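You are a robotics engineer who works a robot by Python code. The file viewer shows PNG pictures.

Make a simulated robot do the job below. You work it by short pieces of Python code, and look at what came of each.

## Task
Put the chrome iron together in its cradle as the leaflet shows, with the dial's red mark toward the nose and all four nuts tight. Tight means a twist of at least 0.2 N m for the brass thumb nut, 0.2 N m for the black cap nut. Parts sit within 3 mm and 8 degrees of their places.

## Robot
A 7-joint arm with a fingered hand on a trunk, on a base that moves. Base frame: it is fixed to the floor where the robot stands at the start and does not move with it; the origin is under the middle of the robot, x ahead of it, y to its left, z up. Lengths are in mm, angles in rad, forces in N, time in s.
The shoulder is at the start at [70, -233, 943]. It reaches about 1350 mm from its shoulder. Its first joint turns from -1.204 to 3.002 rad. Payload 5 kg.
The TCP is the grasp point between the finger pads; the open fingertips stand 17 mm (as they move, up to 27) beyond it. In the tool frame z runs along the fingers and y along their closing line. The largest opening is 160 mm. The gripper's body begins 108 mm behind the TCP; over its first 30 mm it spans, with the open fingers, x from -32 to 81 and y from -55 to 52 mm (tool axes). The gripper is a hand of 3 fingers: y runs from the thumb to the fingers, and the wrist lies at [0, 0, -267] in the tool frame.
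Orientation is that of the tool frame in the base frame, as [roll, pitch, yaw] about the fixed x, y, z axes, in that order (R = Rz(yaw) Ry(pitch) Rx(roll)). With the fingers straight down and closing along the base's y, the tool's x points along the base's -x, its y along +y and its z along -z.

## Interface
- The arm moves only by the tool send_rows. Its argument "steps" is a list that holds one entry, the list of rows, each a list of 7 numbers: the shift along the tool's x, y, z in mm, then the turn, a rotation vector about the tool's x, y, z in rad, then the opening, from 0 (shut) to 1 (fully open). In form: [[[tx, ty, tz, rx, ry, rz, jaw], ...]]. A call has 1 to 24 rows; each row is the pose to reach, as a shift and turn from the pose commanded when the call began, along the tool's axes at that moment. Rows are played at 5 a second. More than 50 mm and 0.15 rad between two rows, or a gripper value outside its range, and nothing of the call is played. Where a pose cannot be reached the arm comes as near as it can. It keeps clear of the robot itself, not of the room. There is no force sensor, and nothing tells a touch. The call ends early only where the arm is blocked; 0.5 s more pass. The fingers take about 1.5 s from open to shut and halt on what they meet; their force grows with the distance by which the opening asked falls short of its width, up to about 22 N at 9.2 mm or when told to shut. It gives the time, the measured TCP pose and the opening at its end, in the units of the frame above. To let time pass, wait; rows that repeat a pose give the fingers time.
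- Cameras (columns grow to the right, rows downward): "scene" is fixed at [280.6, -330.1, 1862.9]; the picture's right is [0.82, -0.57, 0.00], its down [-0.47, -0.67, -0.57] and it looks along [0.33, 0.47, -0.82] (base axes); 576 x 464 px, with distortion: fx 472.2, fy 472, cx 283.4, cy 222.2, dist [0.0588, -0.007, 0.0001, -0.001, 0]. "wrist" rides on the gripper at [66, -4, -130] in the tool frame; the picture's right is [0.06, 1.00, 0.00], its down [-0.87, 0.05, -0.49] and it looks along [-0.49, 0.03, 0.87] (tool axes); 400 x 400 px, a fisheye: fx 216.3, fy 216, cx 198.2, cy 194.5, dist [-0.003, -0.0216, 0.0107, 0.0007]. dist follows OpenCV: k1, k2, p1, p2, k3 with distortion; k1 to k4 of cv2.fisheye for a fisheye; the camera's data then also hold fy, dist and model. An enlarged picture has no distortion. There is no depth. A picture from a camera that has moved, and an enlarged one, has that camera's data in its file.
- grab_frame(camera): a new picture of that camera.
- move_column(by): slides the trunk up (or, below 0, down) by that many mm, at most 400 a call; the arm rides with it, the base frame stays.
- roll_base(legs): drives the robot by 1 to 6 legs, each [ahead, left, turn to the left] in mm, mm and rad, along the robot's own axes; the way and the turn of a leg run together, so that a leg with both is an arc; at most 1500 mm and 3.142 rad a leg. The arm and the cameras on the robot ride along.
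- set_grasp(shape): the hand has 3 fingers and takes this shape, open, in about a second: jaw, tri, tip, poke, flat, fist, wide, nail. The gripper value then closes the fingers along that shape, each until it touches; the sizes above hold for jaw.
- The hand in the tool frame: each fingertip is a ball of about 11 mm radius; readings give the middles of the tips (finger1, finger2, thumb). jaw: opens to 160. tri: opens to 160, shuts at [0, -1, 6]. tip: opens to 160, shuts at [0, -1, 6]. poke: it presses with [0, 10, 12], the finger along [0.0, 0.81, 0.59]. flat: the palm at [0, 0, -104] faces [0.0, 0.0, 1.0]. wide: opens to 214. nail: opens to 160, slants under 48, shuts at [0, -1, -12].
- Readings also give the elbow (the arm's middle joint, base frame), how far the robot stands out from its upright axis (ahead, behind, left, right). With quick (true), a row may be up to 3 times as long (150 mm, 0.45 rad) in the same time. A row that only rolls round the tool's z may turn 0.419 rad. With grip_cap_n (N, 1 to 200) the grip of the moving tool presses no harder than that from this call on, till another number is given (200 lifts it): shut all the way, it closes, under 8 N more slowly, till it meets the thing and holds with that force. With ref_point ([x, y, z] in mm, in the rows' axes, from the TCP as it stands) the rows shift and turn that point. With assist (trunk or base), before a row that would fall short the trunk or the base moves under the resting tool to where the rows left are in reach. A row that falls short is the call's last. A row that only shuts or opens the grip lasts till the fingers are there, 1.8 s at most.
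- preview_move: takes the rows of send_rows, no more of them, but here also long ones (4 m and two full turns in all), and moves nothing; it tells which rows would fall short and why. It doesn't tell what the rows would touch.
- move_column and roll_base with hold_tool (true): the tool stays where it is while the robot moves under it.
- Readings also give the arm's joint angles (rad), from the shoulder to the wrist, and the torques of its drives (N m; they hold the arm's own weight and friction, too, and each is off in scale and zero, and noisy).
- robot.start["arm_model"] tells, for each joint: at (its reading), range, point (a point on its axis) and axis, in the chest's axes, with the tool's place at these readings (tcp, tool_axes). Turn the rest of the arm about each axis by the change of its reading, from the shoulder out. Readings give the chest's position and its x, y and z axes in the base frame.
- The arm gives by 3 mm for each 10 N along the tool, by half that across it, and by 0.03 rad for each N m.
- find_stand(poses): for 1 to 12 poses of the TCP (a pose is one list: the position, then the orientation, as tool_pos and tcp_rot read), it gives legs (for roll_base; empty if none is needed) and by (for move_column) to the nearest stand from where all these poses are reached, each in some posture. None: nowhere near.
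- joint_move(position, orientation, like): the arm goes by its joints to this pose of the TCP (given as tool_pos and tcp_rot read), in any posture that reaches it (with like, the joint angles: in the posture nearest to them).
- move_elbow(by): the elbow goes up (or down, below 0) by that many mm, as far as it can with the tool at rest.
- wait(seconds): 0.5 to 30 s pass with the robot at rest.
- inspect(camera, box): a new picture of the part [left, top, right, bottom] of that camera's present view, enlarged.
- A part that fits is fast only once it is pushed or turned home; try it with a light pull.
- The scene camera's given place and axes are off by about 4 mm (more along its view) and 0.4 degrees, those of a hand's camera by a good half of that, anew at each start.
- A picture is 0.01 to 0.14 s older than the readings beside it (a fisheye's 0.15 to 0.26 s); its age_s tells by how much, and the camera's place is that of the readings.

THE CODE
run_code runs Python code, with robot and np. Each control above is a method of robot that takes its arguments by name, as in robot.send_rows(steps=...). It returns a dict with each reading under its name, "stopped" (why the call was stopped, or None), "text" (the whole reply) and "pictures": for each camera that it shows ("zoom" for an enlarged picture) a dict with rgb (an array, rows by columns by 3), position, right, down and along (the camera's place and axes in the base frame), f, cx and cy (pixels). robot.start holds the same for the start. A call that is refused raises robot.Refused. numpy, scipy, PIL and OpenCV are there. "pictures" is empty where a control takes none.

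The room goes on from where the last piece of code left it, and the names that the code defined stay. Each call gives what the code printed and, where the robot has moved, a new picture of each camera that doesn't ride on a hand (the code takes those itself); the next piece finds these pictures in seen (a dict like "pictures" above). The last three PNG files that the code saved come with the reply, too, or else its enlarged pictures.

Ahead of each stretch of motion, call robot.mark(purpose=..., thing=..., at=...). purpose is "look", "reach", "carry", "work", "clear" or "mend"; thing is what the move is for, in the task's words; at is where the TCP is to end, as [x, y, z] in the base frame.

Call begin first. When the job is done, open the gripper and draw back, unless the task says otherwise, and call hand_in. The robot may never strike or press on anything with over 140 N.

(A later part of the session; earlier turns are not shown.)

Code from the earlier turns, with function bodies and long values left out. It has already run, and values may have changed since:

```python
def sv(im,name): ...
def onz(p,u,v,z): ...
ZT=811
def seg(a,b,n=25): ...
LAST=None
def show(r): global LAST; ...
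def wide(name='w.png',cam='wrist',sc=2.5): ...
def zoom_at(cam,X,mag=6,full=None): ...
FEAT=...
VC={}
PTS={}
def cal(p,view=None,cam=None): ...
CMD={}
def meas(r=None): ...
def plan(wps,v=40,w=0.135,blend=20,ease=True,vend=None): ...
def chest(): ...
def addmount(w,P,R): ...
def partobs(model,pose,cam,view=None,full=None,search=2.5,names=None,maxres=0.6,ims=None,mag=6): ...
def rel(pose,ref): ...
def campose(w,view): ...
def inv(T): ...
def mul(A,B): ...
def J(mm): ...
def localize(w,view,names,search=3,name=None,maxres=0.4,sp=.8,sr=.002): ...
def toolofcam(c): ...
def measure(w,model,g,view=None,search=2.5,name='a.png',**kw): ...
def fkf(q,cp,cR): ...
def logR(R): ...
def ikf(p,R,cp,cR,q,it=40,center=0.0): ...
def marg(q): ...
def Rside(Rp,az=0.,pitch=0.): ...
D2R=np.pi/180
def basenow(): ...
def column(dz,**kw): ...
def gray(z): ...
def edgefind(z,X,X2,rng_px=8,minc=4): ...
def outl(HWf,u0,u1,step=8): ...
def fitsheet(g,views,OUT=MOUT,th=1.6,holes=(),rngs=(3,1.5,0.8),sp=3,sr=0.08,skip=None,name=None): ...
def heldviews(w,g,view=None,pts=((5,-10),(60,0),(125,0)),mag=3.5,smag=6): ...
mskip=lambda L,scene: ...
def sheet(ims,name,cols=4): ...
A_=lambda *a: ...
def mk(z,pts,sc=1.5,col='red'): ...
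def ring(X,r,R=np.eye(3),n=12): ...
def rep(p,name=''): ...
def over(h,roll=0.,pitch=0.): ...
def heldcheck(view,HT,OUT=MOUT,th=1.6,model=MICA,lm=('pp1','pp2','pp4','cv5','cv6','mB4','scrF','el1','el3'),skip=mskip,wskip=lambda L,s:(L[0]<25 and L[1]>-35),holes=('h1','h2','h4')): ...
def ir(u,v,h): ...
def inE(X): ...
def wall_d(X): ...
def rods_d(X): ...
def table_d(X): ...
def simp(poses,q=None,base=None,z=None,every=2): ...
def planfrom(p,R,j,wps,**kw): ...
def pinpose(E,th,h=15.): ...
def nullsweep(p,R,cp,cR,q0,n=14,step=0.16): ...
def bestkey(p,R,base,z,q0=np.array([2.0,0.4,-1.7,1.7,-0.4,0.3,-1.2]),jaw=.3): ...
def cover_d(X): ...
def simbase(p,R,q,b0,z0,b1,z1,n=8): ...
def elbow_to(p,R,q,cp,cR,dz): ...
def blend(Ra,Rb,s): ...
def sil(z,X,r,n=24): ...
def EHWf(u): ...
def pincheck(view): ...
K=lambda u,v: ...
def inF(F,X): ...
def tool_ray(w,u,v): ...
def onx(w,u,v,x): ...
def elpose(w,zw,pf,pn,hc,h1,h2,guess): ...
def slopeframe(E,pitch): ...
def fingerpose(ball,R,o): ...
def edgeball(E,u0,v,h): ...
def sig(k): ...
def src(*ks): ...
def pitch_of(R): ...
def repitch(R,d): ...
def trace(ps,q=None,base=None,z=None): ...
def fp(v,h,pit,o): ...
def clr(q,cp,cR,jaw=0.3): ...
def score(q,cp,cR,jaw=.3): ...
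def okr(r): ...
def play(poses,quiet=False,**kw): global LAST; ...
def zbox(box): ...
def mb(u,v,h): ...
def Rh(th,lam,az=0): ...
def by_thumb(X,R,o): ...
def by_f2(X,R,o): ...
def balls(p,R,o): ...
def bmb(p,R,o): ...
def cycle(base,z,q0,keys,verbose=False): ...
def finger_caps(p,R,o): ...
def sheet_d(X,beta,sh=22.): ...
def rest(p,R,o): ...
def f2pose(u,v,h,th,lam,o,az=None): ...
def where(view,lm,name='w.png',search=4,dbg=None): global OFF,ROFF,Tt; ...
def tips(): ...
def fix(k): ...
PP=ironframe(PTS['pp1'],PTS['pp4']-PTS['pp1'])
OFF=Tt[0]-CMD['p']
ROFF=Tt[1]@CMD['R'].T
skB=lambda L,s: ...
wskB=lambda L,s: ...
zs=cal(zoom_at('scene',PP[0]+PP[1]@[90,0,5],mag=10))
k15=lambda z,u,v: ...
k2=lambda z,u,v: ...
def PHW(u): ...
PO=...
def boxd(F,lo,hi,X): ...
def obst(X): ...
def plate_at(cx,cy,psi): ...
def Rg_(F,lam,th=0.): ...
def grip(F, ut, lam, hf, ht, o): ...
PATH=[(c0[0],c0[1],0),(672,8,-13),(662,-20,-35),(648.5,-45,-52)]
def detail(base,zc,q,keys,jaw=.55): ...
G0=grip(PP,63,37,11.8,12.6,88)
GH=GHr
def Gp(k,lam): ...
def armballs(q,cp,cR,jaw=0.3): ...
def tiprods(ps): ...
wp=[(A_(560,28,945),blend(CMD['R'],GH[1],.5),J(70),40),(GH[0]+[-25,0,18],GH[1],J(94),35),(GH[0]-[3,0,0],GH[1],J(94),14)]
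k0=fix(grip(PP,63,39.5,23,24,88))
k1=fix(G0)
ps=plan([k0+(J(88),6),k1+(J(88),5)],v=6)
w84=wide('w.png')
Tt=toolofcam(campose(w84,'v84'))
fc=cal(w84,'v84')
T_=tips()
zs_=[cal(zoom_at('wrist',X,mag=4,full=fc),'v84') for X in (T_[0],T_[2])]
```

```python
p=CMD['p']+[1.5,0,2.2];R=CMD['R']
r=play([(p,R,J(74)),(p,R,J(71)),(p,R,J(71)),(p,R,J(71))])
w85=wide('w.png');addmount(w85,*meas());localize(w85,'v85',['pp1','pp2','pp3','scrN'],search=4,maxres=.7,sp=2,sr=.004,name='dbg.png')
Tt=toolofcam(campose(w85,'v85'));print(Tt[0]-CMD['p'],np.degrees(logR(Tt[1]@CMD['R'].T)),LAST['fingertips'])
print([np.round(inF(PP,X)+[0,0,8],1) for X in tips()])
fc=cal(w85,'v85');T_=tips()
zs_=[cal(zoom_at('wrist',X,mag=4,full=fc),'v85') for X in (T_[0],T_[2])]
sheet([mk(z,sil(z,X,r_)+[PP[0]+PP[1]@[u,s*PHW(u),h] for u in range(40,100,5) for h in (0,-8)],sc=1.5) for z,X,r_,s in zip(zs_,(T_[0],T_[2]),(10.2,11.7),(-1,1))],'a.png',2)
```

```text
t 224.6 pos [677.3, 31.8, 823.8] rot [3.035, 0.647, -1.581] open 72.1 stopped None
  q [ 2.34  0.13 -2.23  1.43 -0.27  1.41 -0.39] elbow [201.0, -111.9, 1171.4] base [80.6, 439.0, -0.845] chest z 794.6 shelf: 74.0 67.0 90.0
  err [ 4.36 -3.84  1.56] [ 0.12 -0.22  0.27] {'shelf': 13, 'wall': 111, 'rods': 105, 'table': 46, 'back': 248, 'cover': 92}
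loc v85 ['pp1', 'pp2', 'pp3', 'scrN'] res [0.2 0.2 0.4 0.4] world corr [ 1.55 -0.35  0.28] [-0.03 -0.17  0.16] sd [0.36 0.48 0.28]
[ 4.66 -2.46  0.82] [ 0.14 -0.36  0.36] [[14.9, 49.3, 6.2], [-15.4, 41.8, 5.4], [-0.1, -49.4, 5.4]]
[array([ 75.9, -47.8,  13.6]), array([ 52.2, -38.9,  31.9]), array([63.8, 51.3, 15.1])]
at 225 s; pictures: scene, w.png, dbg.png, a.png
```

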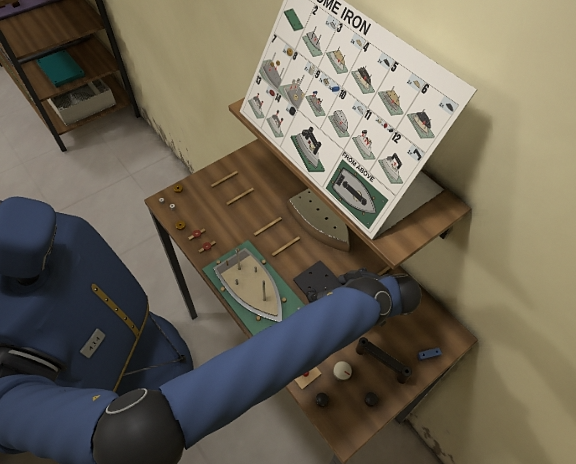

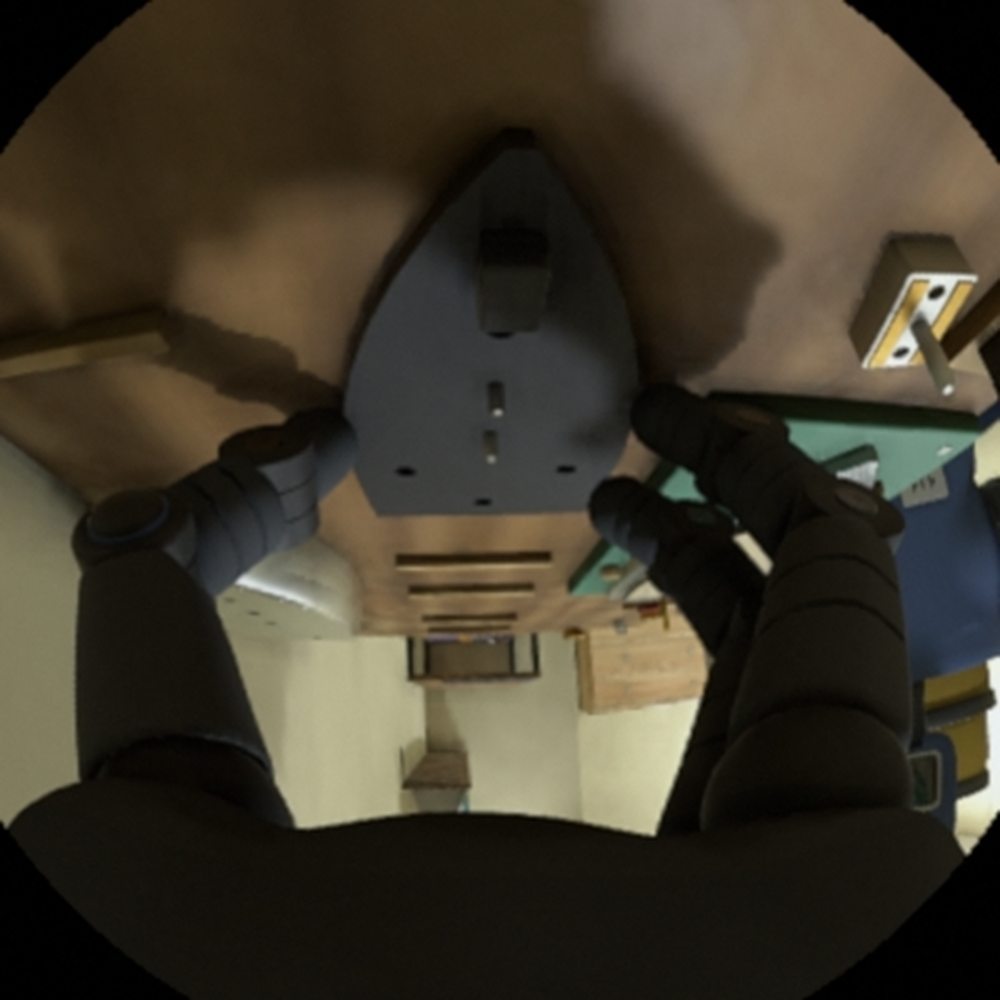

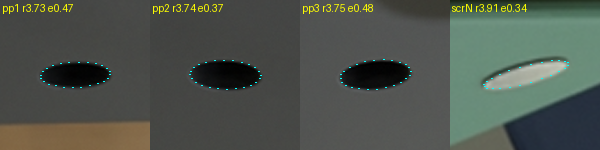

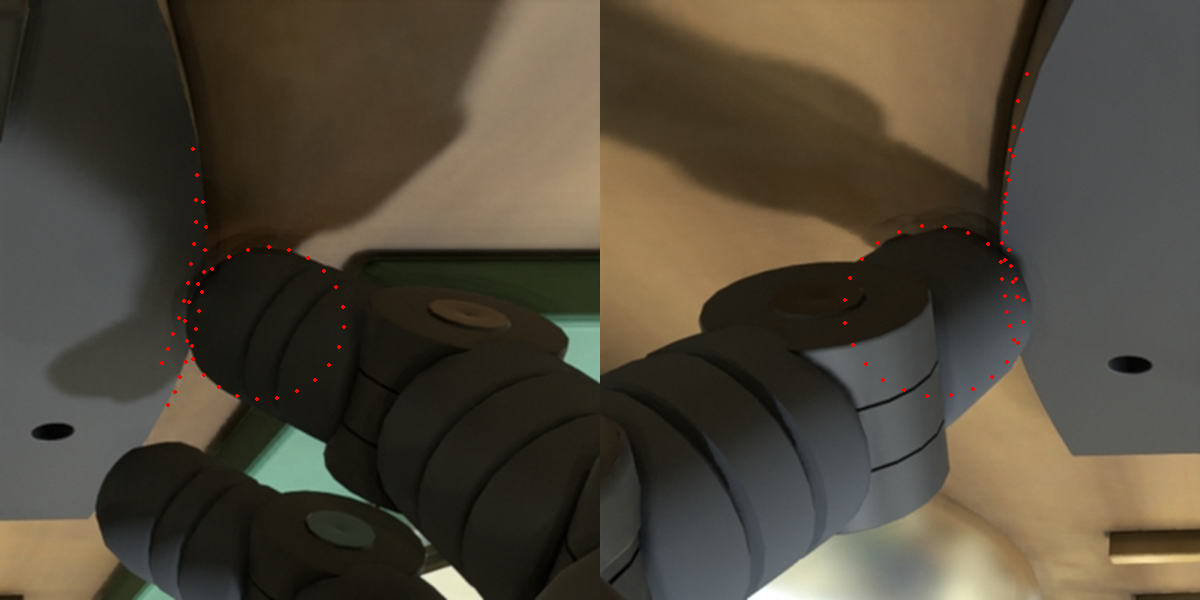

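```python
P0true=(PP[0]+[-1.3,0,0],PP[1]);HC=mul(inv(P0true),(CMD['p'].copy(),CMD['R'].copy()))
def dragpose(c): return mul(plate_at(*c),HC)
robot.mark(purpose='carry',thing='pressure plate',at=[float(x) for x in dragpose(PATH[3])[0]])
psA=plan([dragpose(PATH[1])+(None,9),dragpose(PATH[2])+(None,9)],v=9,w=.09)
q=simp(psA,every=0);psB=planfrom(*psA[-1],[dragpose(PATH[3])+(None,9)],w=.08);q=simp(psB,q,every=0)
r=play(psA+[psA[-1]])
w86=wide('w.png');print(LAST['fingertips'])
```

```text
worst {'shelf': 21, 'wall': 113, 'rods': 98, 'table': 43, 'back': 212, 'cover': 94, 'm': 33}
worst {'shelf': 104, 'wall': 168, 'rods': 104, 'table': 43, 'back': 196, 'cover': 204, 'm': 45}
t 227.1 pos [657.8, -31.1, 824.3] rot [3.024, 0.649, -2.203] open 70.7 stopped None
  q [ 2.32  0.38 -2.11  1.63 -0.45  1.   -0.  ] elbow [90.0, -190.8, 1146.3] base [80.7, 439.0, -0.845] chest z 794.1 shelf: 185.0 146.0 146.0
  err [ 1.54 -3.43  2.06] [0.36 0.09 0.01] {'shelf': 100, 'wall': 166, 'rods': 110, 'table': 45, 'back': 210, 'cover': 199}
[[14.8, 45.5, 7.4], [-15.0, 46.2, 5.4], [0.0, -48.0, 5.2]]
at 227 s; pictures: scene, w.png
```

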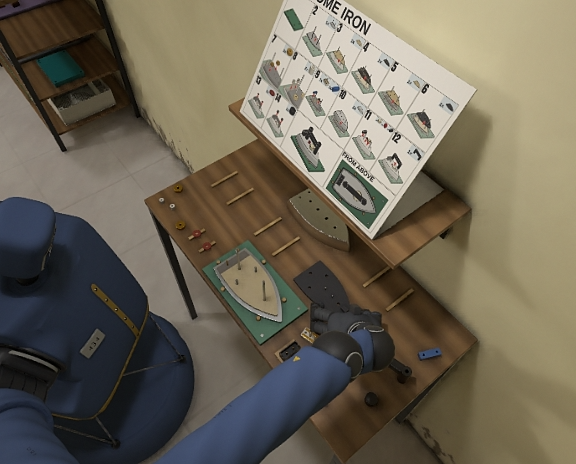

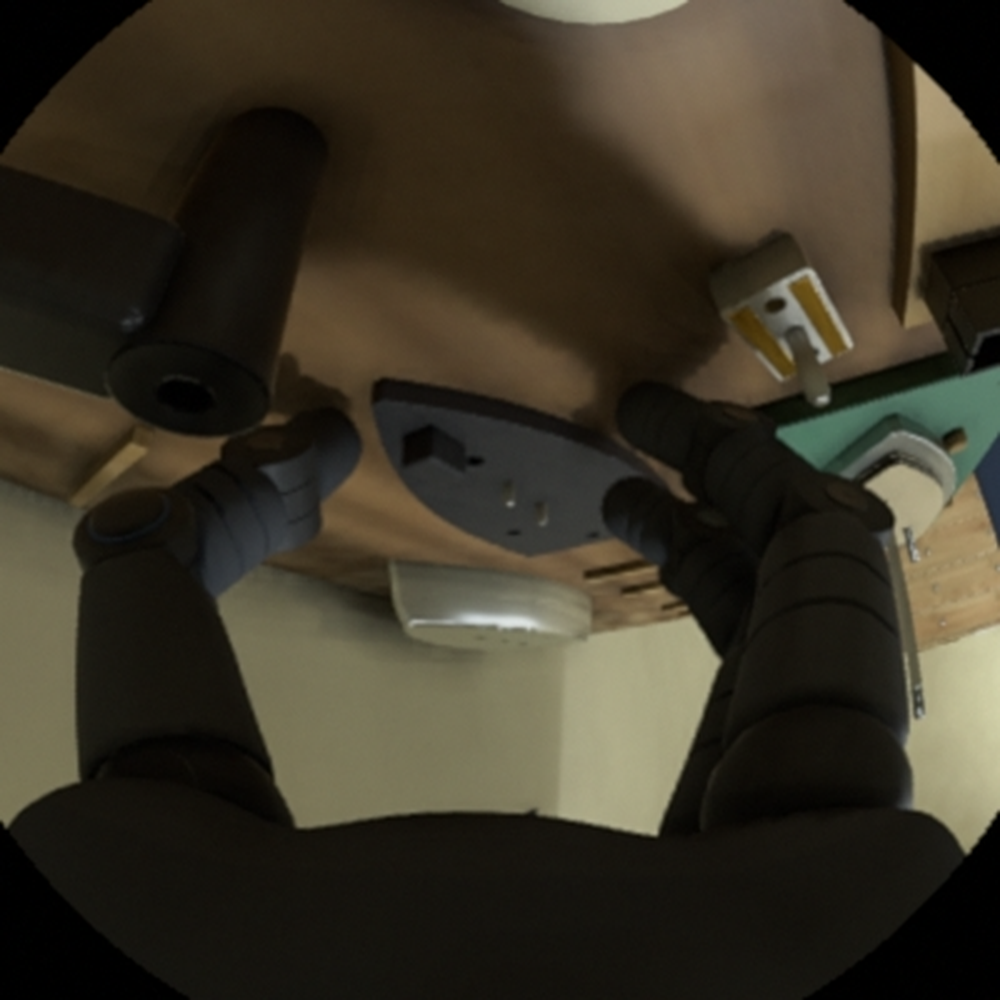

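```python
PPM={'h1':([0,0,0],3.75),'h2':([29.9,28,0],3.75),'h3':([29.9,-28,0],3.75),'h4':([105.6,0,0],3.75)}
z=cal(zoom_at('scene',PP[0]+PP[1]@[50,0,0],mag=6));sheet([mk(z,[PP[0]+PP[1]@[a,b_,0] for a,b_ in PO],sc=1.5)],'a.png',1)
ims=[];ob=partobs(PPM,PP,'scene',search=6,ims=ims,mag=10);sheet(ims,'b.png',4)
for n,L,z_,uv in ob: print(n,inF(PP,onz(z_,*uv,PP[0][2]))-L)
```

```text
h1 [-0.1 -1.3  0. ]
h2 [ 0.  -1.4  0. ]
h3 [-0.2 -1.2  0. ]
h4 [ 0.2 -1.5  0. ]
at 227 s; pictures: a.png, b.png
```

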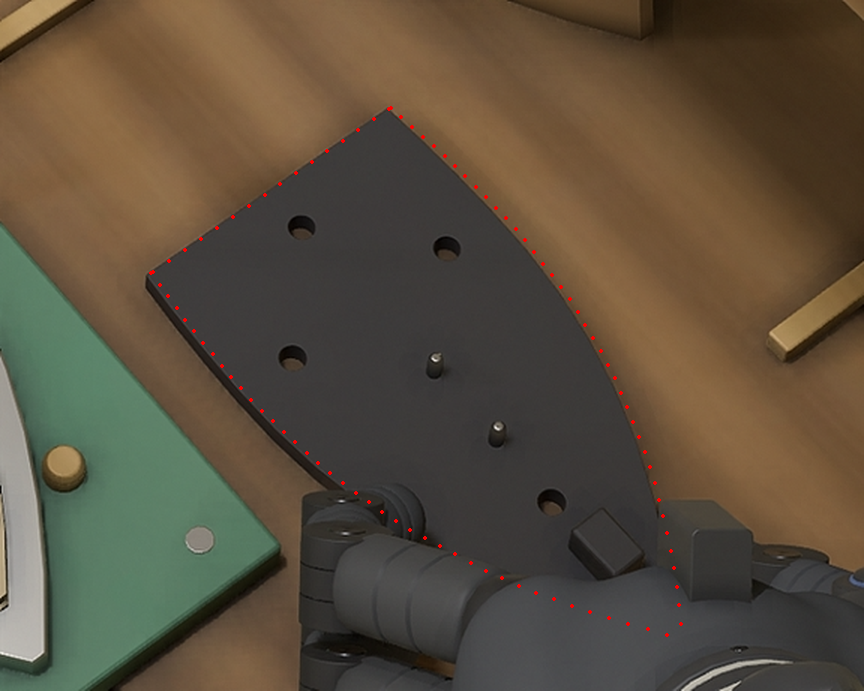

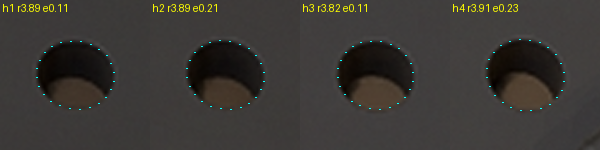

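```python
def setplate(F):
    global PP
    PP=F
    for k,n in zip(('pp1','pp2','pp3','pp4'),('h1','h2','h3','h4')):
        PTS[k]=F[0]+F[1]@A_(*PPM[n][0]);FEAT[k]=(PTS[k],)+tuple(FEAT[k][1:])
setplate((PP[0]+PP[1]@[0,-1.35,0],PP[1]))
RN=Rg_(PP,4)
robot.mark(purpose='mend',thing='pressure plate',at=[605,-25,880])
wp=[(CMD['p']+[-8,0,30],CMD['R'],J(75),16),(A_(603,-25,882),RN,J(110),30)]
ps=plan(wp,v=30);q=simp(ps,every=0)
r=play(ps)
r=show(robot.set_grasp(shape='nail'));CMD['jaw']=1.;print(r['fingertips'],r['shape'])
r=play([(CMD['p'],CMD['R'],J(26))]*2);print(r['fingertips'])
w87=wide('w.png')
```

```text
worst {'shelf': 23, 'wall': 165, 'rods': 94, 'table': 50, 'back': 208, 'cover': 181, 'm': 8}
t 229.7 pos [608.1, -26.5, 881.5] rot [-3.14, 0.071, -1.52] open 108.6 stopped None
  q [ 2.71  0.04 -2.38  1.61 -0.67  1.16 -0.82] elbow [130.5, 39.0, 1291.8] base [80.6, 439.0, -0.845] chest z 794.6 shelf: 136.0 68.0 68.0
  err [ 5.1 -1.5 -0.5] [ 0.07 -0.09  0.04] {'shelf': 21, 'wall': 189, 'rods': 98, 'table': 121, 'back': 225, 'cover': 184}
t 230.6 pos [608.1, -26.4, 881.4] rot [-3.142, 0.071, -1.52] open 158.6 stopped None
  q [ 2.71  0.04 -2.38  1.61 -0.67  1.16 -0.81] elbow [132.3, 38.0, 1297.5] base [80.6, 439.0, -0.845] chest z 794.6 shelf: 135.0 67.0 67.0
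[[14.8, 90.7, 6.5], [-14.8, 89.3, 7.2], [-0.1, -90.9, 4.7]] nail
t 233.7 pos [608.1, -26.4, 881.4] rot [-3.142, 0.071, -1.52] open 26.4 stopped None
  q [ 2.71  0.04 -2.38  1.61 -0.67  1.16 -0.81] elbow [132.3, 38.0, 1297.5] base [80.6, 439.0, -0.845] chest z 794.6 shelf: 135.0 67.0 67.0
  err [ 5.1 -1.4 -0.6] [0.07 0.03 0.04] {'shelf': 21, 'wall': 188, 'rods': 98, 'table': 121, 'back': 225, 'cover': 183}
[[14.9, 23.0, -12.1], [-15.2, 23.3, -12.1], [0.2, -25.3, -14.1]]
at 234 s; pictures: scene, w.png
```

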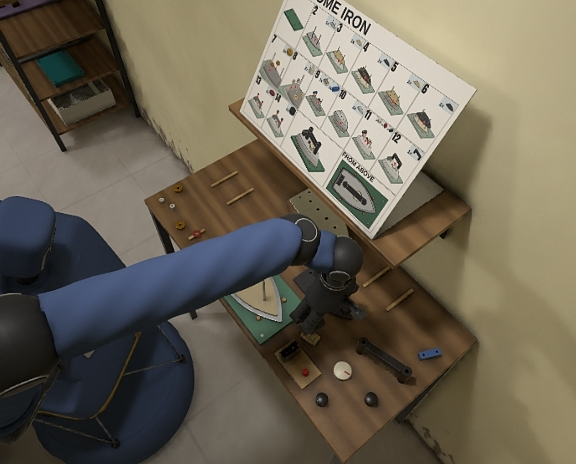

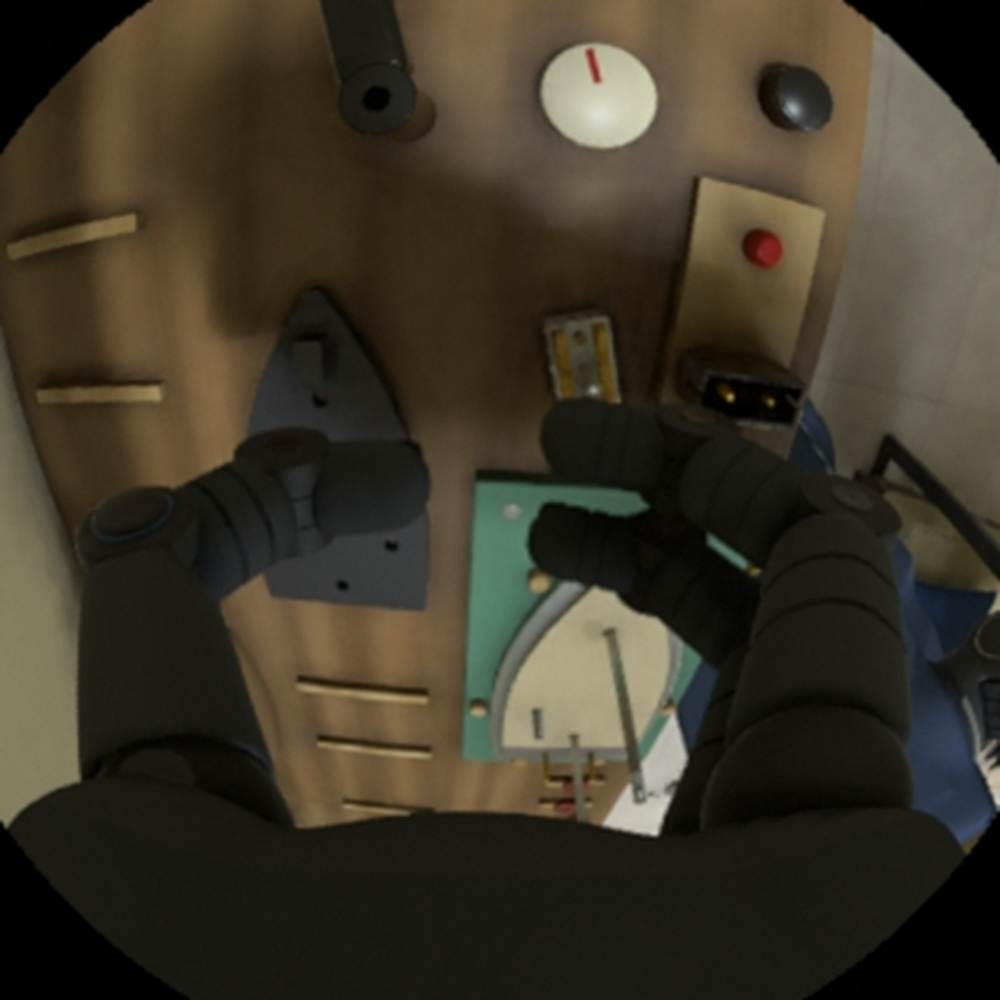

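```python
addmount(w87,*meas());localize(w87,'v87',['pp1','pp3','pp4','scrF'],search=6,maxres=.7,sp=3,sr=.005,name='dbg.png')
Tt=toolofcam(campose(w87,'v87'));OFF=Tt[0]-CMD['p'];ROFF=Tt[1]@CMD['R'].T;print(OFF,np.degrees(logR(ROFF)))
fc=cal(w87,'v87');T_=tips()
zs_=[cal(zoom_at('wrist',X,mag=4,full=fc),'v87') for X in (T_[2],(T_[0]+T_[1])/2)]
z=cal(zoom_at('scene',Tt[0]+[0,0,10],mag=6))
sheet([mk(z_,[],sc=1.5) for z_ in zs_]+[mk(z,[],sc=1.2)],'a.png',3)
ZR87={k:cal(zoom_at('wrist',X,mag=m,full=fc),'v87') for k,X,m in (('dial',A_(583,-136,812),6),('lamp',A_(507,-92,815),8),('socket',A_(505,-35,825),6),('cap',A_(503,-160,812),8),('handle',A_(648,-120,850),6),('lug',PP[0]+PP[1]@[126,0,5],8))}
sheet([z_['rgb'] for z_ in ZR87.values()],'b.png',3)
```

```text
loc v87 ['pp1', 'pp3', 'pp4', 'scrF'] res [0.2 0.6 0.2 0.2] world corr [-0.55  1.44  0.14] [-0.24  0.08  0.06] sd [0.69 0.62 0.3 ]
[ 4.27 -1.02 -0.51] [-0.2   0.08  0.09]
at 234 s; pictures: dbg.png, b.png
```

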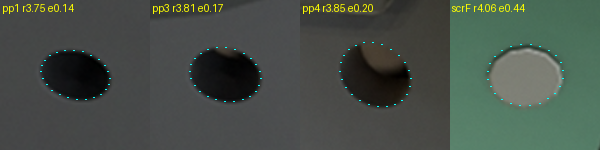

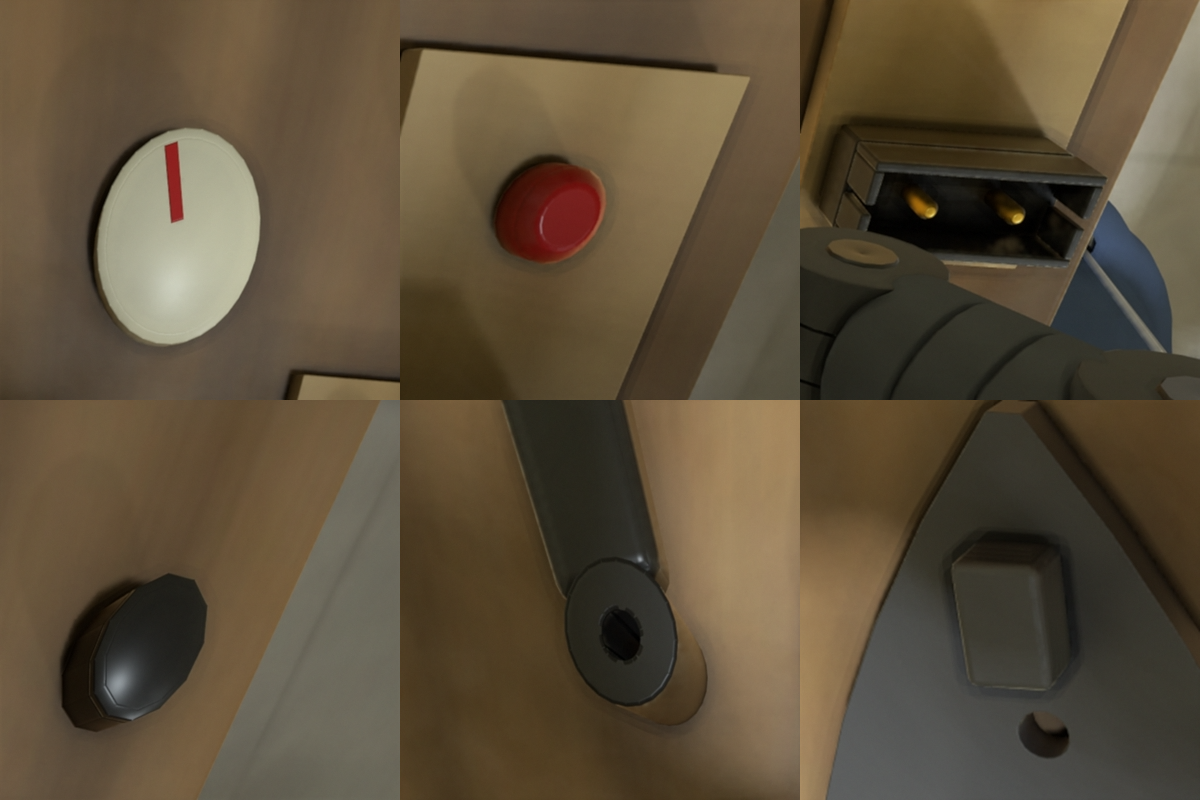

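```python
sheet([z_['rgb'] for z_ in zs_]+[z['rgb']],'a.png',3)
zl=ZR87['lug']
for nm,a,b_ in (('heel near top',(1047-800,689-400),(497,496)),('heel far top',(972-800,683-400),(543,457)),('nose far top',(953-800,563-400),(610,525)),('nose near top',(1030-800,565-400),(566,563))):
    X=onz(zl,*a,PP[0][2]+10);print(nm,inF(PP,X).round(1),(inF(PP,onz(*k15(zs,*b_),PP[0][2]+10))+[0,-1.35,0]).round(1))
z2_=cal(zoom_at('scene',T_[2],mag=14));sheet([mk(z2_,sil(z2_,T_[2],11.7),sc=1.5)],'b.png',1)
```

```text
heel near top [117.3  -4.7  10. ] [119.1  -5.   10. ]
heel far top [117.5   5.9  10. ] [118.5   5.4  10. ]
nose far top [134.7   5.9  10. ] [133.8   6.1  10. ]
nose near top [135.1  -4.5  10. ] [134.4  -4.   10. ]
at 234 s; pictures: a.png, b.png
```

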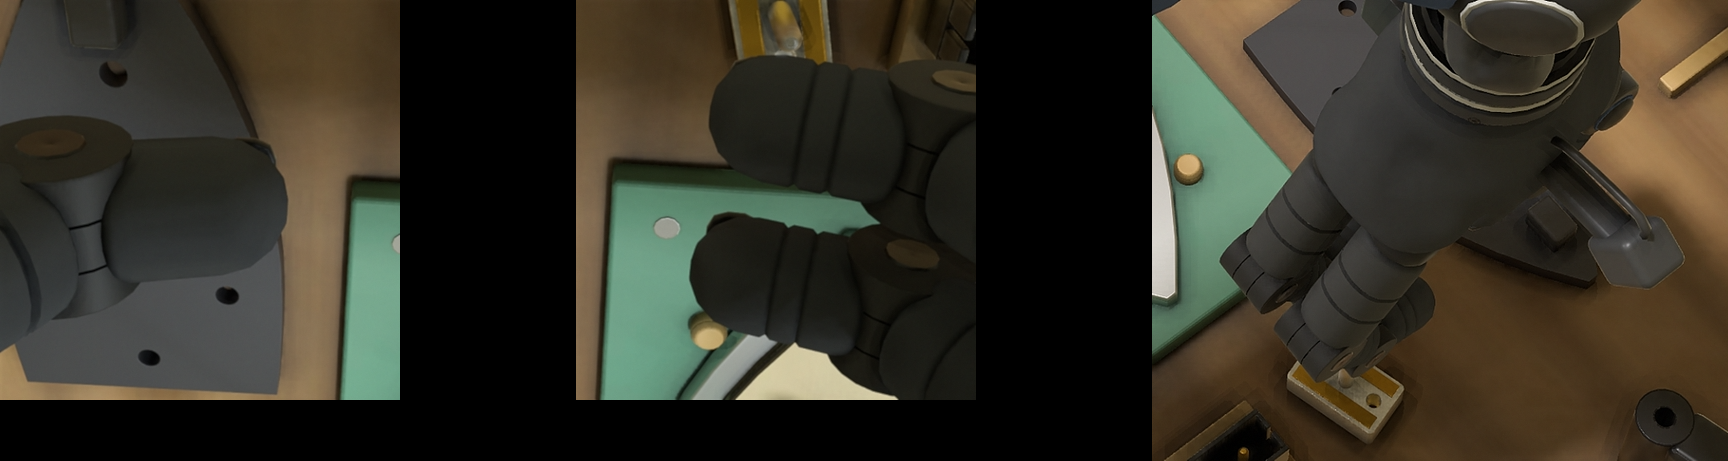

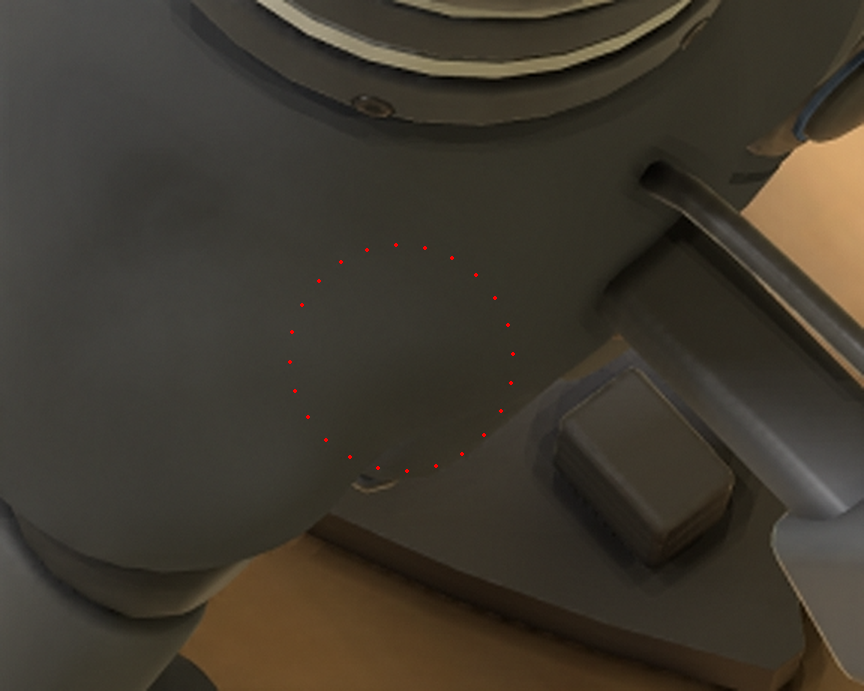

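```python
T_=tips()
zn=[cal(zoom_at('wrist',X,mag=8,full=fc),'v87') for X in (T_[2]+Tt[1]@[5,8,8],T_[1]+Tt[1]@[5,-7,8],T_[0]+Tt[1]@[5,-7,8])]
def enh(a): return np.clip((a/255.)**0.55*300,0,255).astype(np.uint8)
ims=[]
for z_,L,sg,s in zip(zn,(LAST['fingertips'][2],LAST['fingertips'][1],LAST['fingertips'][0]),(1,-1,-1),(8,7,7)):
    z3=dict(z_);z3['rgb']=enh(z_['rgb'])
    ims.append(mk(z3,[Tt[0]+Tt[1]@(A_(*L)+[s,sg*a,13]) for a in (0,5,10,15)]+[Tt[0]+Tt[1]@(A_(*L)+[x,sg*10,13]) for x in (-4,0,4)],sc=1.5))
sheet(ims,'a.png',3)
```

```text
at 234 s; pictures: a.png
```

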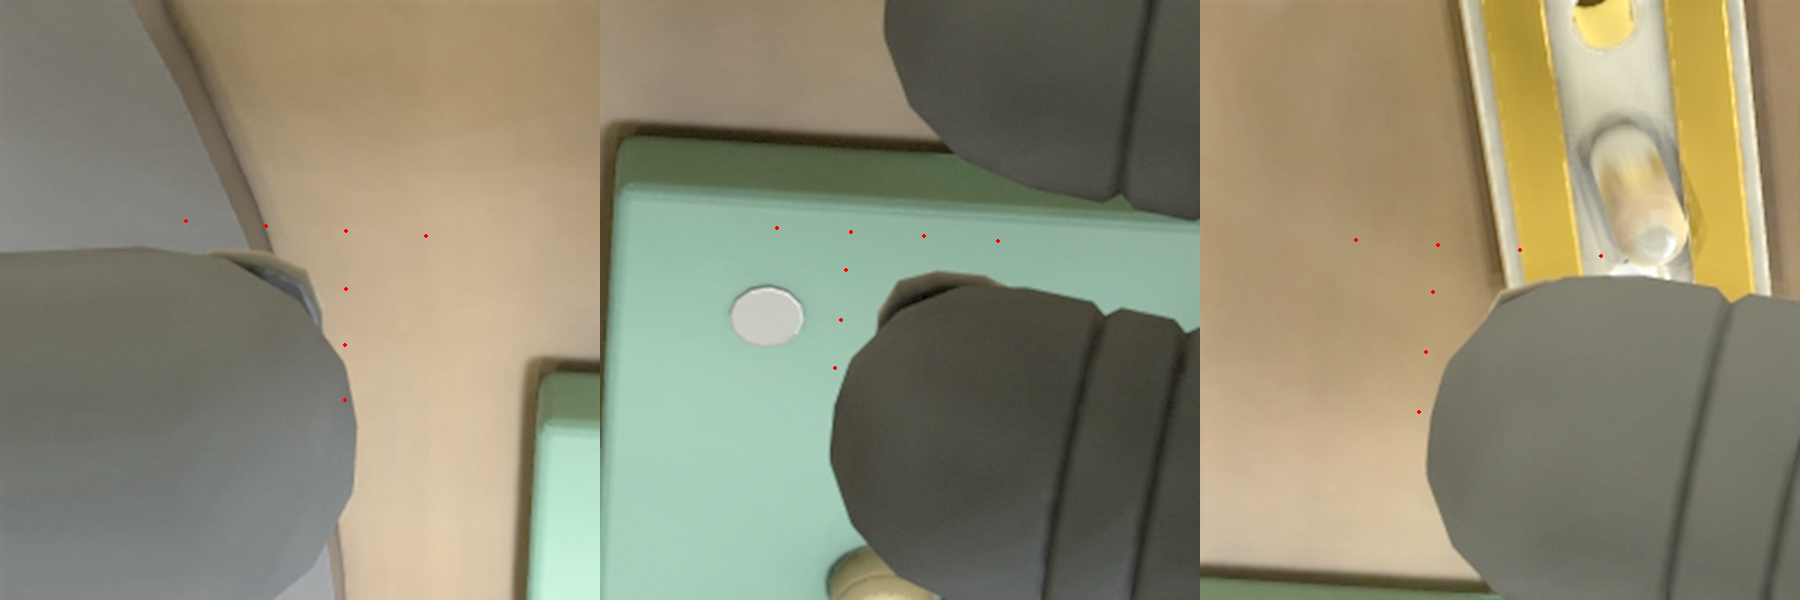

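```python
def lugpose(F,h,th,v=0.): return (F[0]+F[1]@[126,v,h],Rg_(F,0,th))
def nballs(p,R,o): return [p+R@A_(*L) for L in ([15,o/2+10,-12.1],[-15,o/2+10,-12.1],[0,-o/2-12.1,-14.1])]
LH=lugpose(PP,17,12,-1);LG=lugpose(PP,3.4,9)
wp=[(A_(628,-26,842),Rg_(PP,0,12),J(26),22),(LH[0]-OFF,LH[1],J(26),14)]
ps=plan(wp,v=25);q=simp(ps,every=0)
PP2=(PP[0]+[15,-38,0],PP[1])
def pinedge(F,hf,ht,o):
    # thumb nail behind pin 1, finger nails on the near edge; heights of the nails' undersides above the table
    th=np.degrees(np.arcsin((ht-hf)/(o+5.)));R=Rside(F[1],8*D2R,(90-th)*D2R)
    mid=F[0]+F[1]@[56.8,0,0]+R[:,1]*[1,1,0]*(45.2/2-2.25)
    return A_(mid[0],mid[1],ZT+(hf+ht)/2),R
for k in (LG,lugpose(PP2,3.4,9),pinedge(PP2,5,11,44)):
    q,e=ikf(*k,*chest(),q);print(k[0],clr(q,*chest(),.2),int(100*marg(q).min()),[np.round(inF(PP2,X)+[0,0,8],1) for X in nballs(*k,44)])
```

```text
worst {'shelf': 21, 'wall': 142, 'rods': 95, 'table': 51, 'back': 216, 'cover': 135, 'm': 21}
[676.73 -25.47 811.03] {'shelf': 15, 'wall': 132, 'rods': 115, 'table': 41, 'back': 235, 'cover': 125} 25 [array([102.3, -46.6,  18.4]), array([ 72.3, -46.6,  18.4]), array([87.3, 18.4, 30.7])]
[691.73 -63.47 811.03] {'shelf': 8, 'wall': 119, 'rods': 155, 'table': 41, 'back': 240, 'cover': 154} 20 [array([141. , -33.5,  18.4]), array([111. , -33.5,  18.4]), array([126. ,  31.5,  30.7])]
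[668.44   1.84 807.62] {'shelf': 15, 'wall': 137, 'rods': 96, 'table': 40, 'back': 236, 'cover': 100} 25 [array([ 79.1, -50.8,  16.1]), array([ 49.4, -55. ,  16.1]), array([55.1, 11.8, 26.2])]
at 234 s; pictures: none, as the robot has not moved
```

```python
robot.mark(purpose='reach',thing='pressure plate',at=[float(x) for x in LG[0]])
r=play(ps+[ps[-1]]*2)
w88=where('v88',['pp1','pp2','pp3','scrF','scrN','cv4','cv5'],search=5)
print([np.round(inF(PP,X),1) for X in tips()],LAST['fingertips'])
```

```text
t 235.8 pos [675.3, -27.5, 824.2] rot [-2.932, 0.0, -1.516] open 25.7 stopped None
  q [ 2.56  0.11 -2.21  1.66 -0.74  0.8  -0.77] elbow [147.4, -35.0, 1251.4] base [80.6, 439.0, -0.845] chest z 794.4 shelf: 115.0 63.0 63.0
  err [ 3.84 -3.   -0.94] [ 0.   -0.01  0.27] {'shelf': 17, 'wall': 132, 'rods': 112, 'table': 52, 'back': 230, 'cover': 132}
loc v88 ['pp1', 'pp2', 'pp3', 'scrN'] res [0.6 0.5 0.1 0.2] world corr [-1.19  1.43  0.54] [ 0.01 -0.11 -0.  ] sd [0.59 0.7  0.46]
true-cmd [ 3.85 -1.98 -1.1 ] [ 0.03 -0.21  0.19]
[array([142.3, -26.1,  22.3]), array([111.8, -26.9,  23.3]), array([127.1,  20.3,  35.5])] [[15.3, 22.9, -11.0], [-15.2, 23.3, -12.1], [0.2, -25.3, -14.1]]
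at 236 s; pictures: scene, w.png, dbg.png
```

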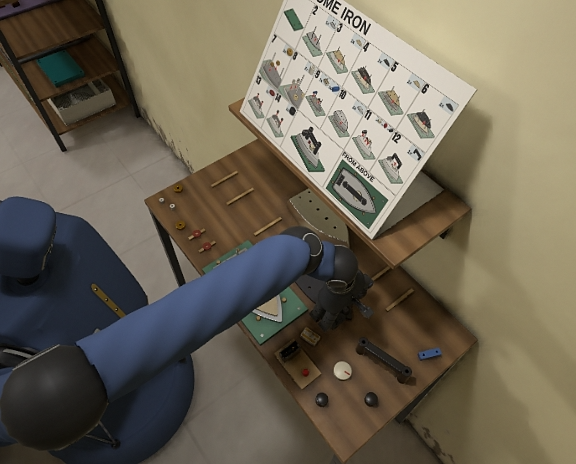

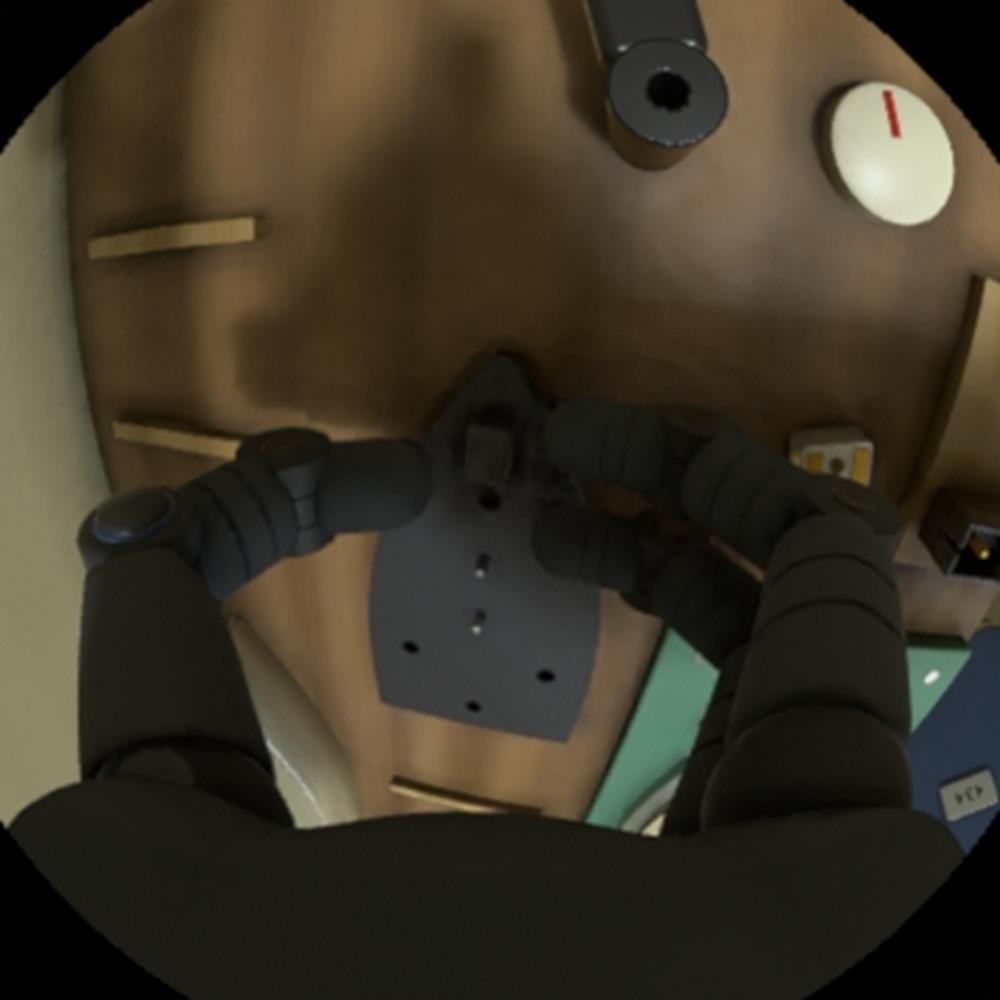

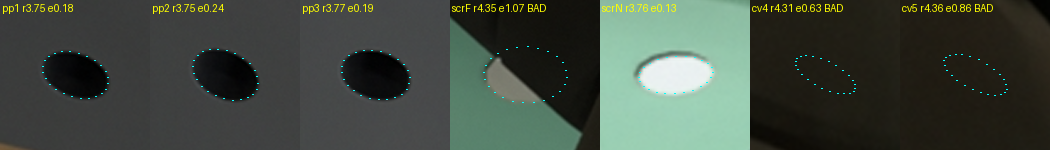

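```python
LG=lugpose(PP,3.2,9,2.0);k=fix(LG)
ps=plan([k+(J(24),6)],v=6)
r=play(ps+[ps[-1]]+[k+(0,)]*3,grip_cap_n=200)
w89=wide('w.png');addmount(w89,*meas());localize(w89,'v89',['pp1','pp2','pp3','scrN'],search=4,maxres=.7,sp=2,sr=.004,name='dbg.png')
Tt=toolofcam(campose(w89,'v89'));print(Tt[0]-CMD['p'],LAST['fingertips']);print([np.round(inF(PP,X),1) for X in tips()])
z=cal(zoom_at('wrist',PP[0]+PP[1]@[126,0,8],mag=4,full=cal(w89,'v89')),'v89');sv(enh(mk(z,[],sc=2)),'a.png')
```

```text
t 238.9 pos [680.6, -26.8, 813.6] rot [-2.984, 0.002, -1.523] open 1.7 stopped None
  q [ 2.55  0.07 -2.23  1.63 -0.76  0.84 -0.78] elbow [165.9, -27.5, 1248.8] base [80.6, 439.0, -0.845] chest z 794.4 shelf: 95.0 56.0 56.0
  err [ 5.72 -3.41  1.67] [ 0.15 -0.23  0.06] {'shelf': 9, 'wall': 125, 'rods': 114, 'table': 45, 'back': 236, 'cover': 124}
loc v89 ['pp1', 'pp2', 'pp3', 'scrN'] res [0.4 0.3 1.  0.5] world corr [-2.05  0.59  0.36] [ 0.05 -0.24 -0.2 ] sd [0.56 0.59 0.43]
[ 2.87 -1.7   1.1 ] [[14.5, 12.4, -10.4], [-15.1, 5.7, -13.7], [-0.3, -13.9, -14.1]]
[array([140.1, -13. ,  13.6]), array([110.6,  -6.7,  18.1]), array([125.5,  12.5,  21.6])]
at 239 s; pictures: scene, w.png, dbg.png, a.png
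```

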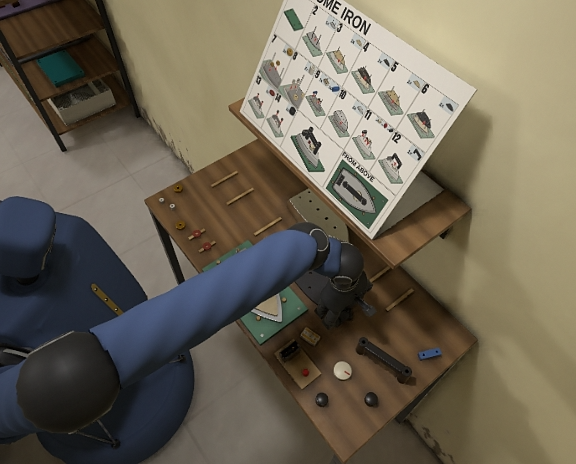

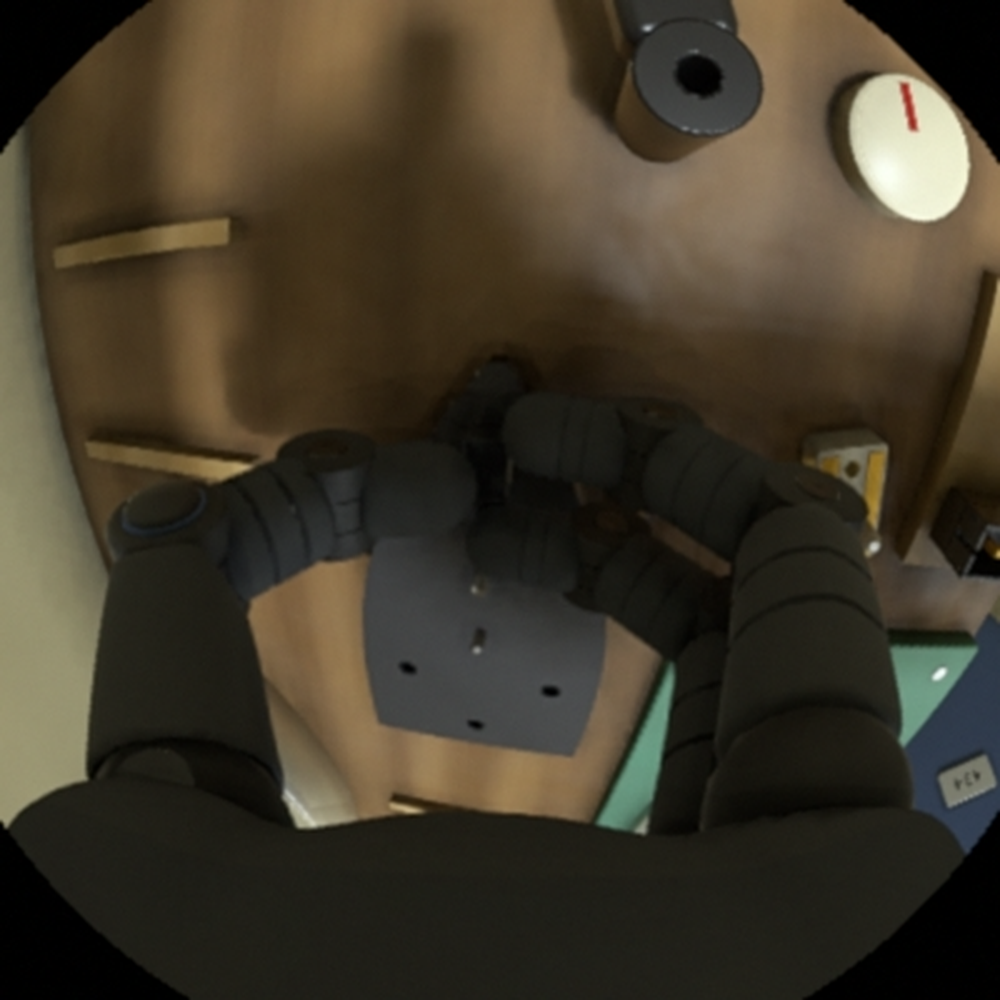

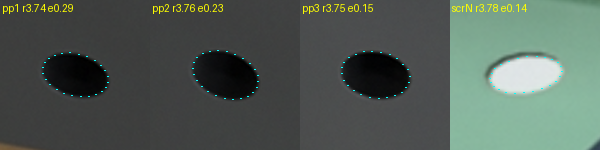

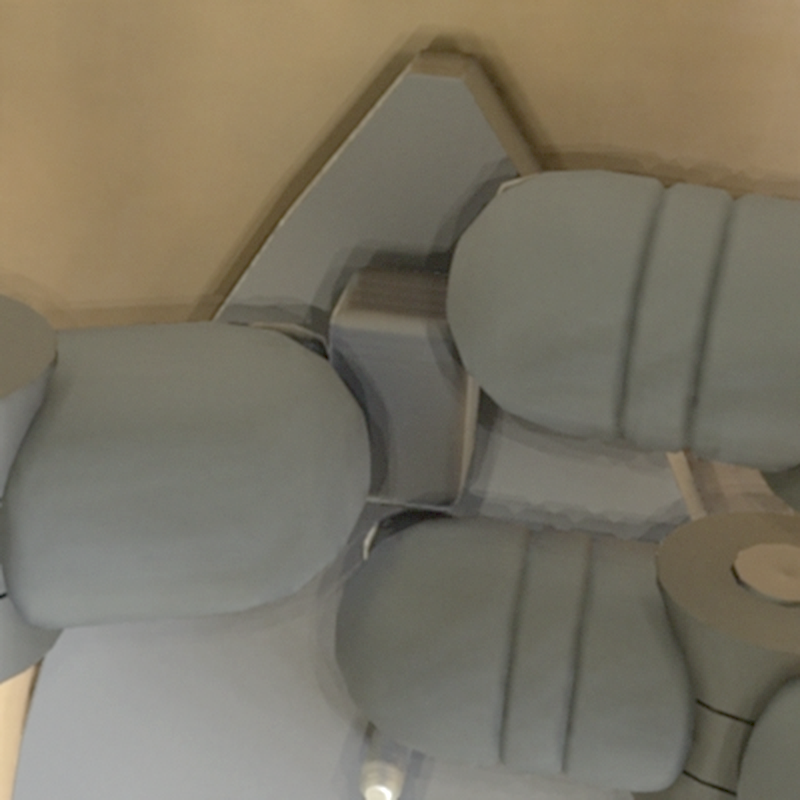

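```python
p=CMD['p']+[13,-40,0];R=repitch(CMD['R'],-1.5)
print(pitch_of(CMD['R']),pitch_of(R))
robot.mark(purpose='carry',thing='pressure plate',at=[float(x) for x in p])
ps=plan([(p,R,0,7)],v=7);q=simp(ps,every=0)
r=play(ps+[ps[-1]]*2)
w90=wide('w.png');addmount(w90,*meas());print(LAST['fingertips'])
VC['v90']=VC['v89'].copy()
g=(PP[0]+[13,-39,0],PP[1])
P3=measure(w90,{k:PPM[k] for k in ('h1','h2','h3')},g,'v90',search=8,sp=8,sr=.003,srz=.2);print(rel(P3,PP),P3[0]+P3[1]@[55.3,0,0])
```

```text
81.2107769565113 79.71077696176694
worst {'shelf': 13, 'wall': 134, 'rods': 119, 'table': 42, 'back': 236, 'cover': 132, 'm': 29}
t 240.9 pos [691.3, -64.8, 814.7] rot [-2.963, 0.001, -1.522] open 0.2 stopped None
  q [ 2.53  0.08 -2.27  1.57 -0.75  0.84 -0.84] elbow [173.2, -33.0, 1241.2] base [80.6, 439.0, -0.845] chest z 794.4 shelf: 88.0 53.0 53.0
  err [ 3.42 -1.41  2.77] [0.08 0.06 0.12] {'shelf': 7, 'wall': 116, 'rods': 154, 'table': 44, 'back': 238, 'cover': 155}
[[14.4, 14.2, -11.4], [-14.8, 2.9, -14.0], [-0.3, -12.7, -14.2]]
fit n 3 res [0.6 0.3 0.4] sd [0.07 0.5  0.39] [0.16 0.16 0.24]
(array([39.86,  3.13,  0.5 ]), array([0.04, 0.05, 3.61])) [681.79   5.78 808.07]
at 241 s; pictures: scene, w.png, a.png
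```

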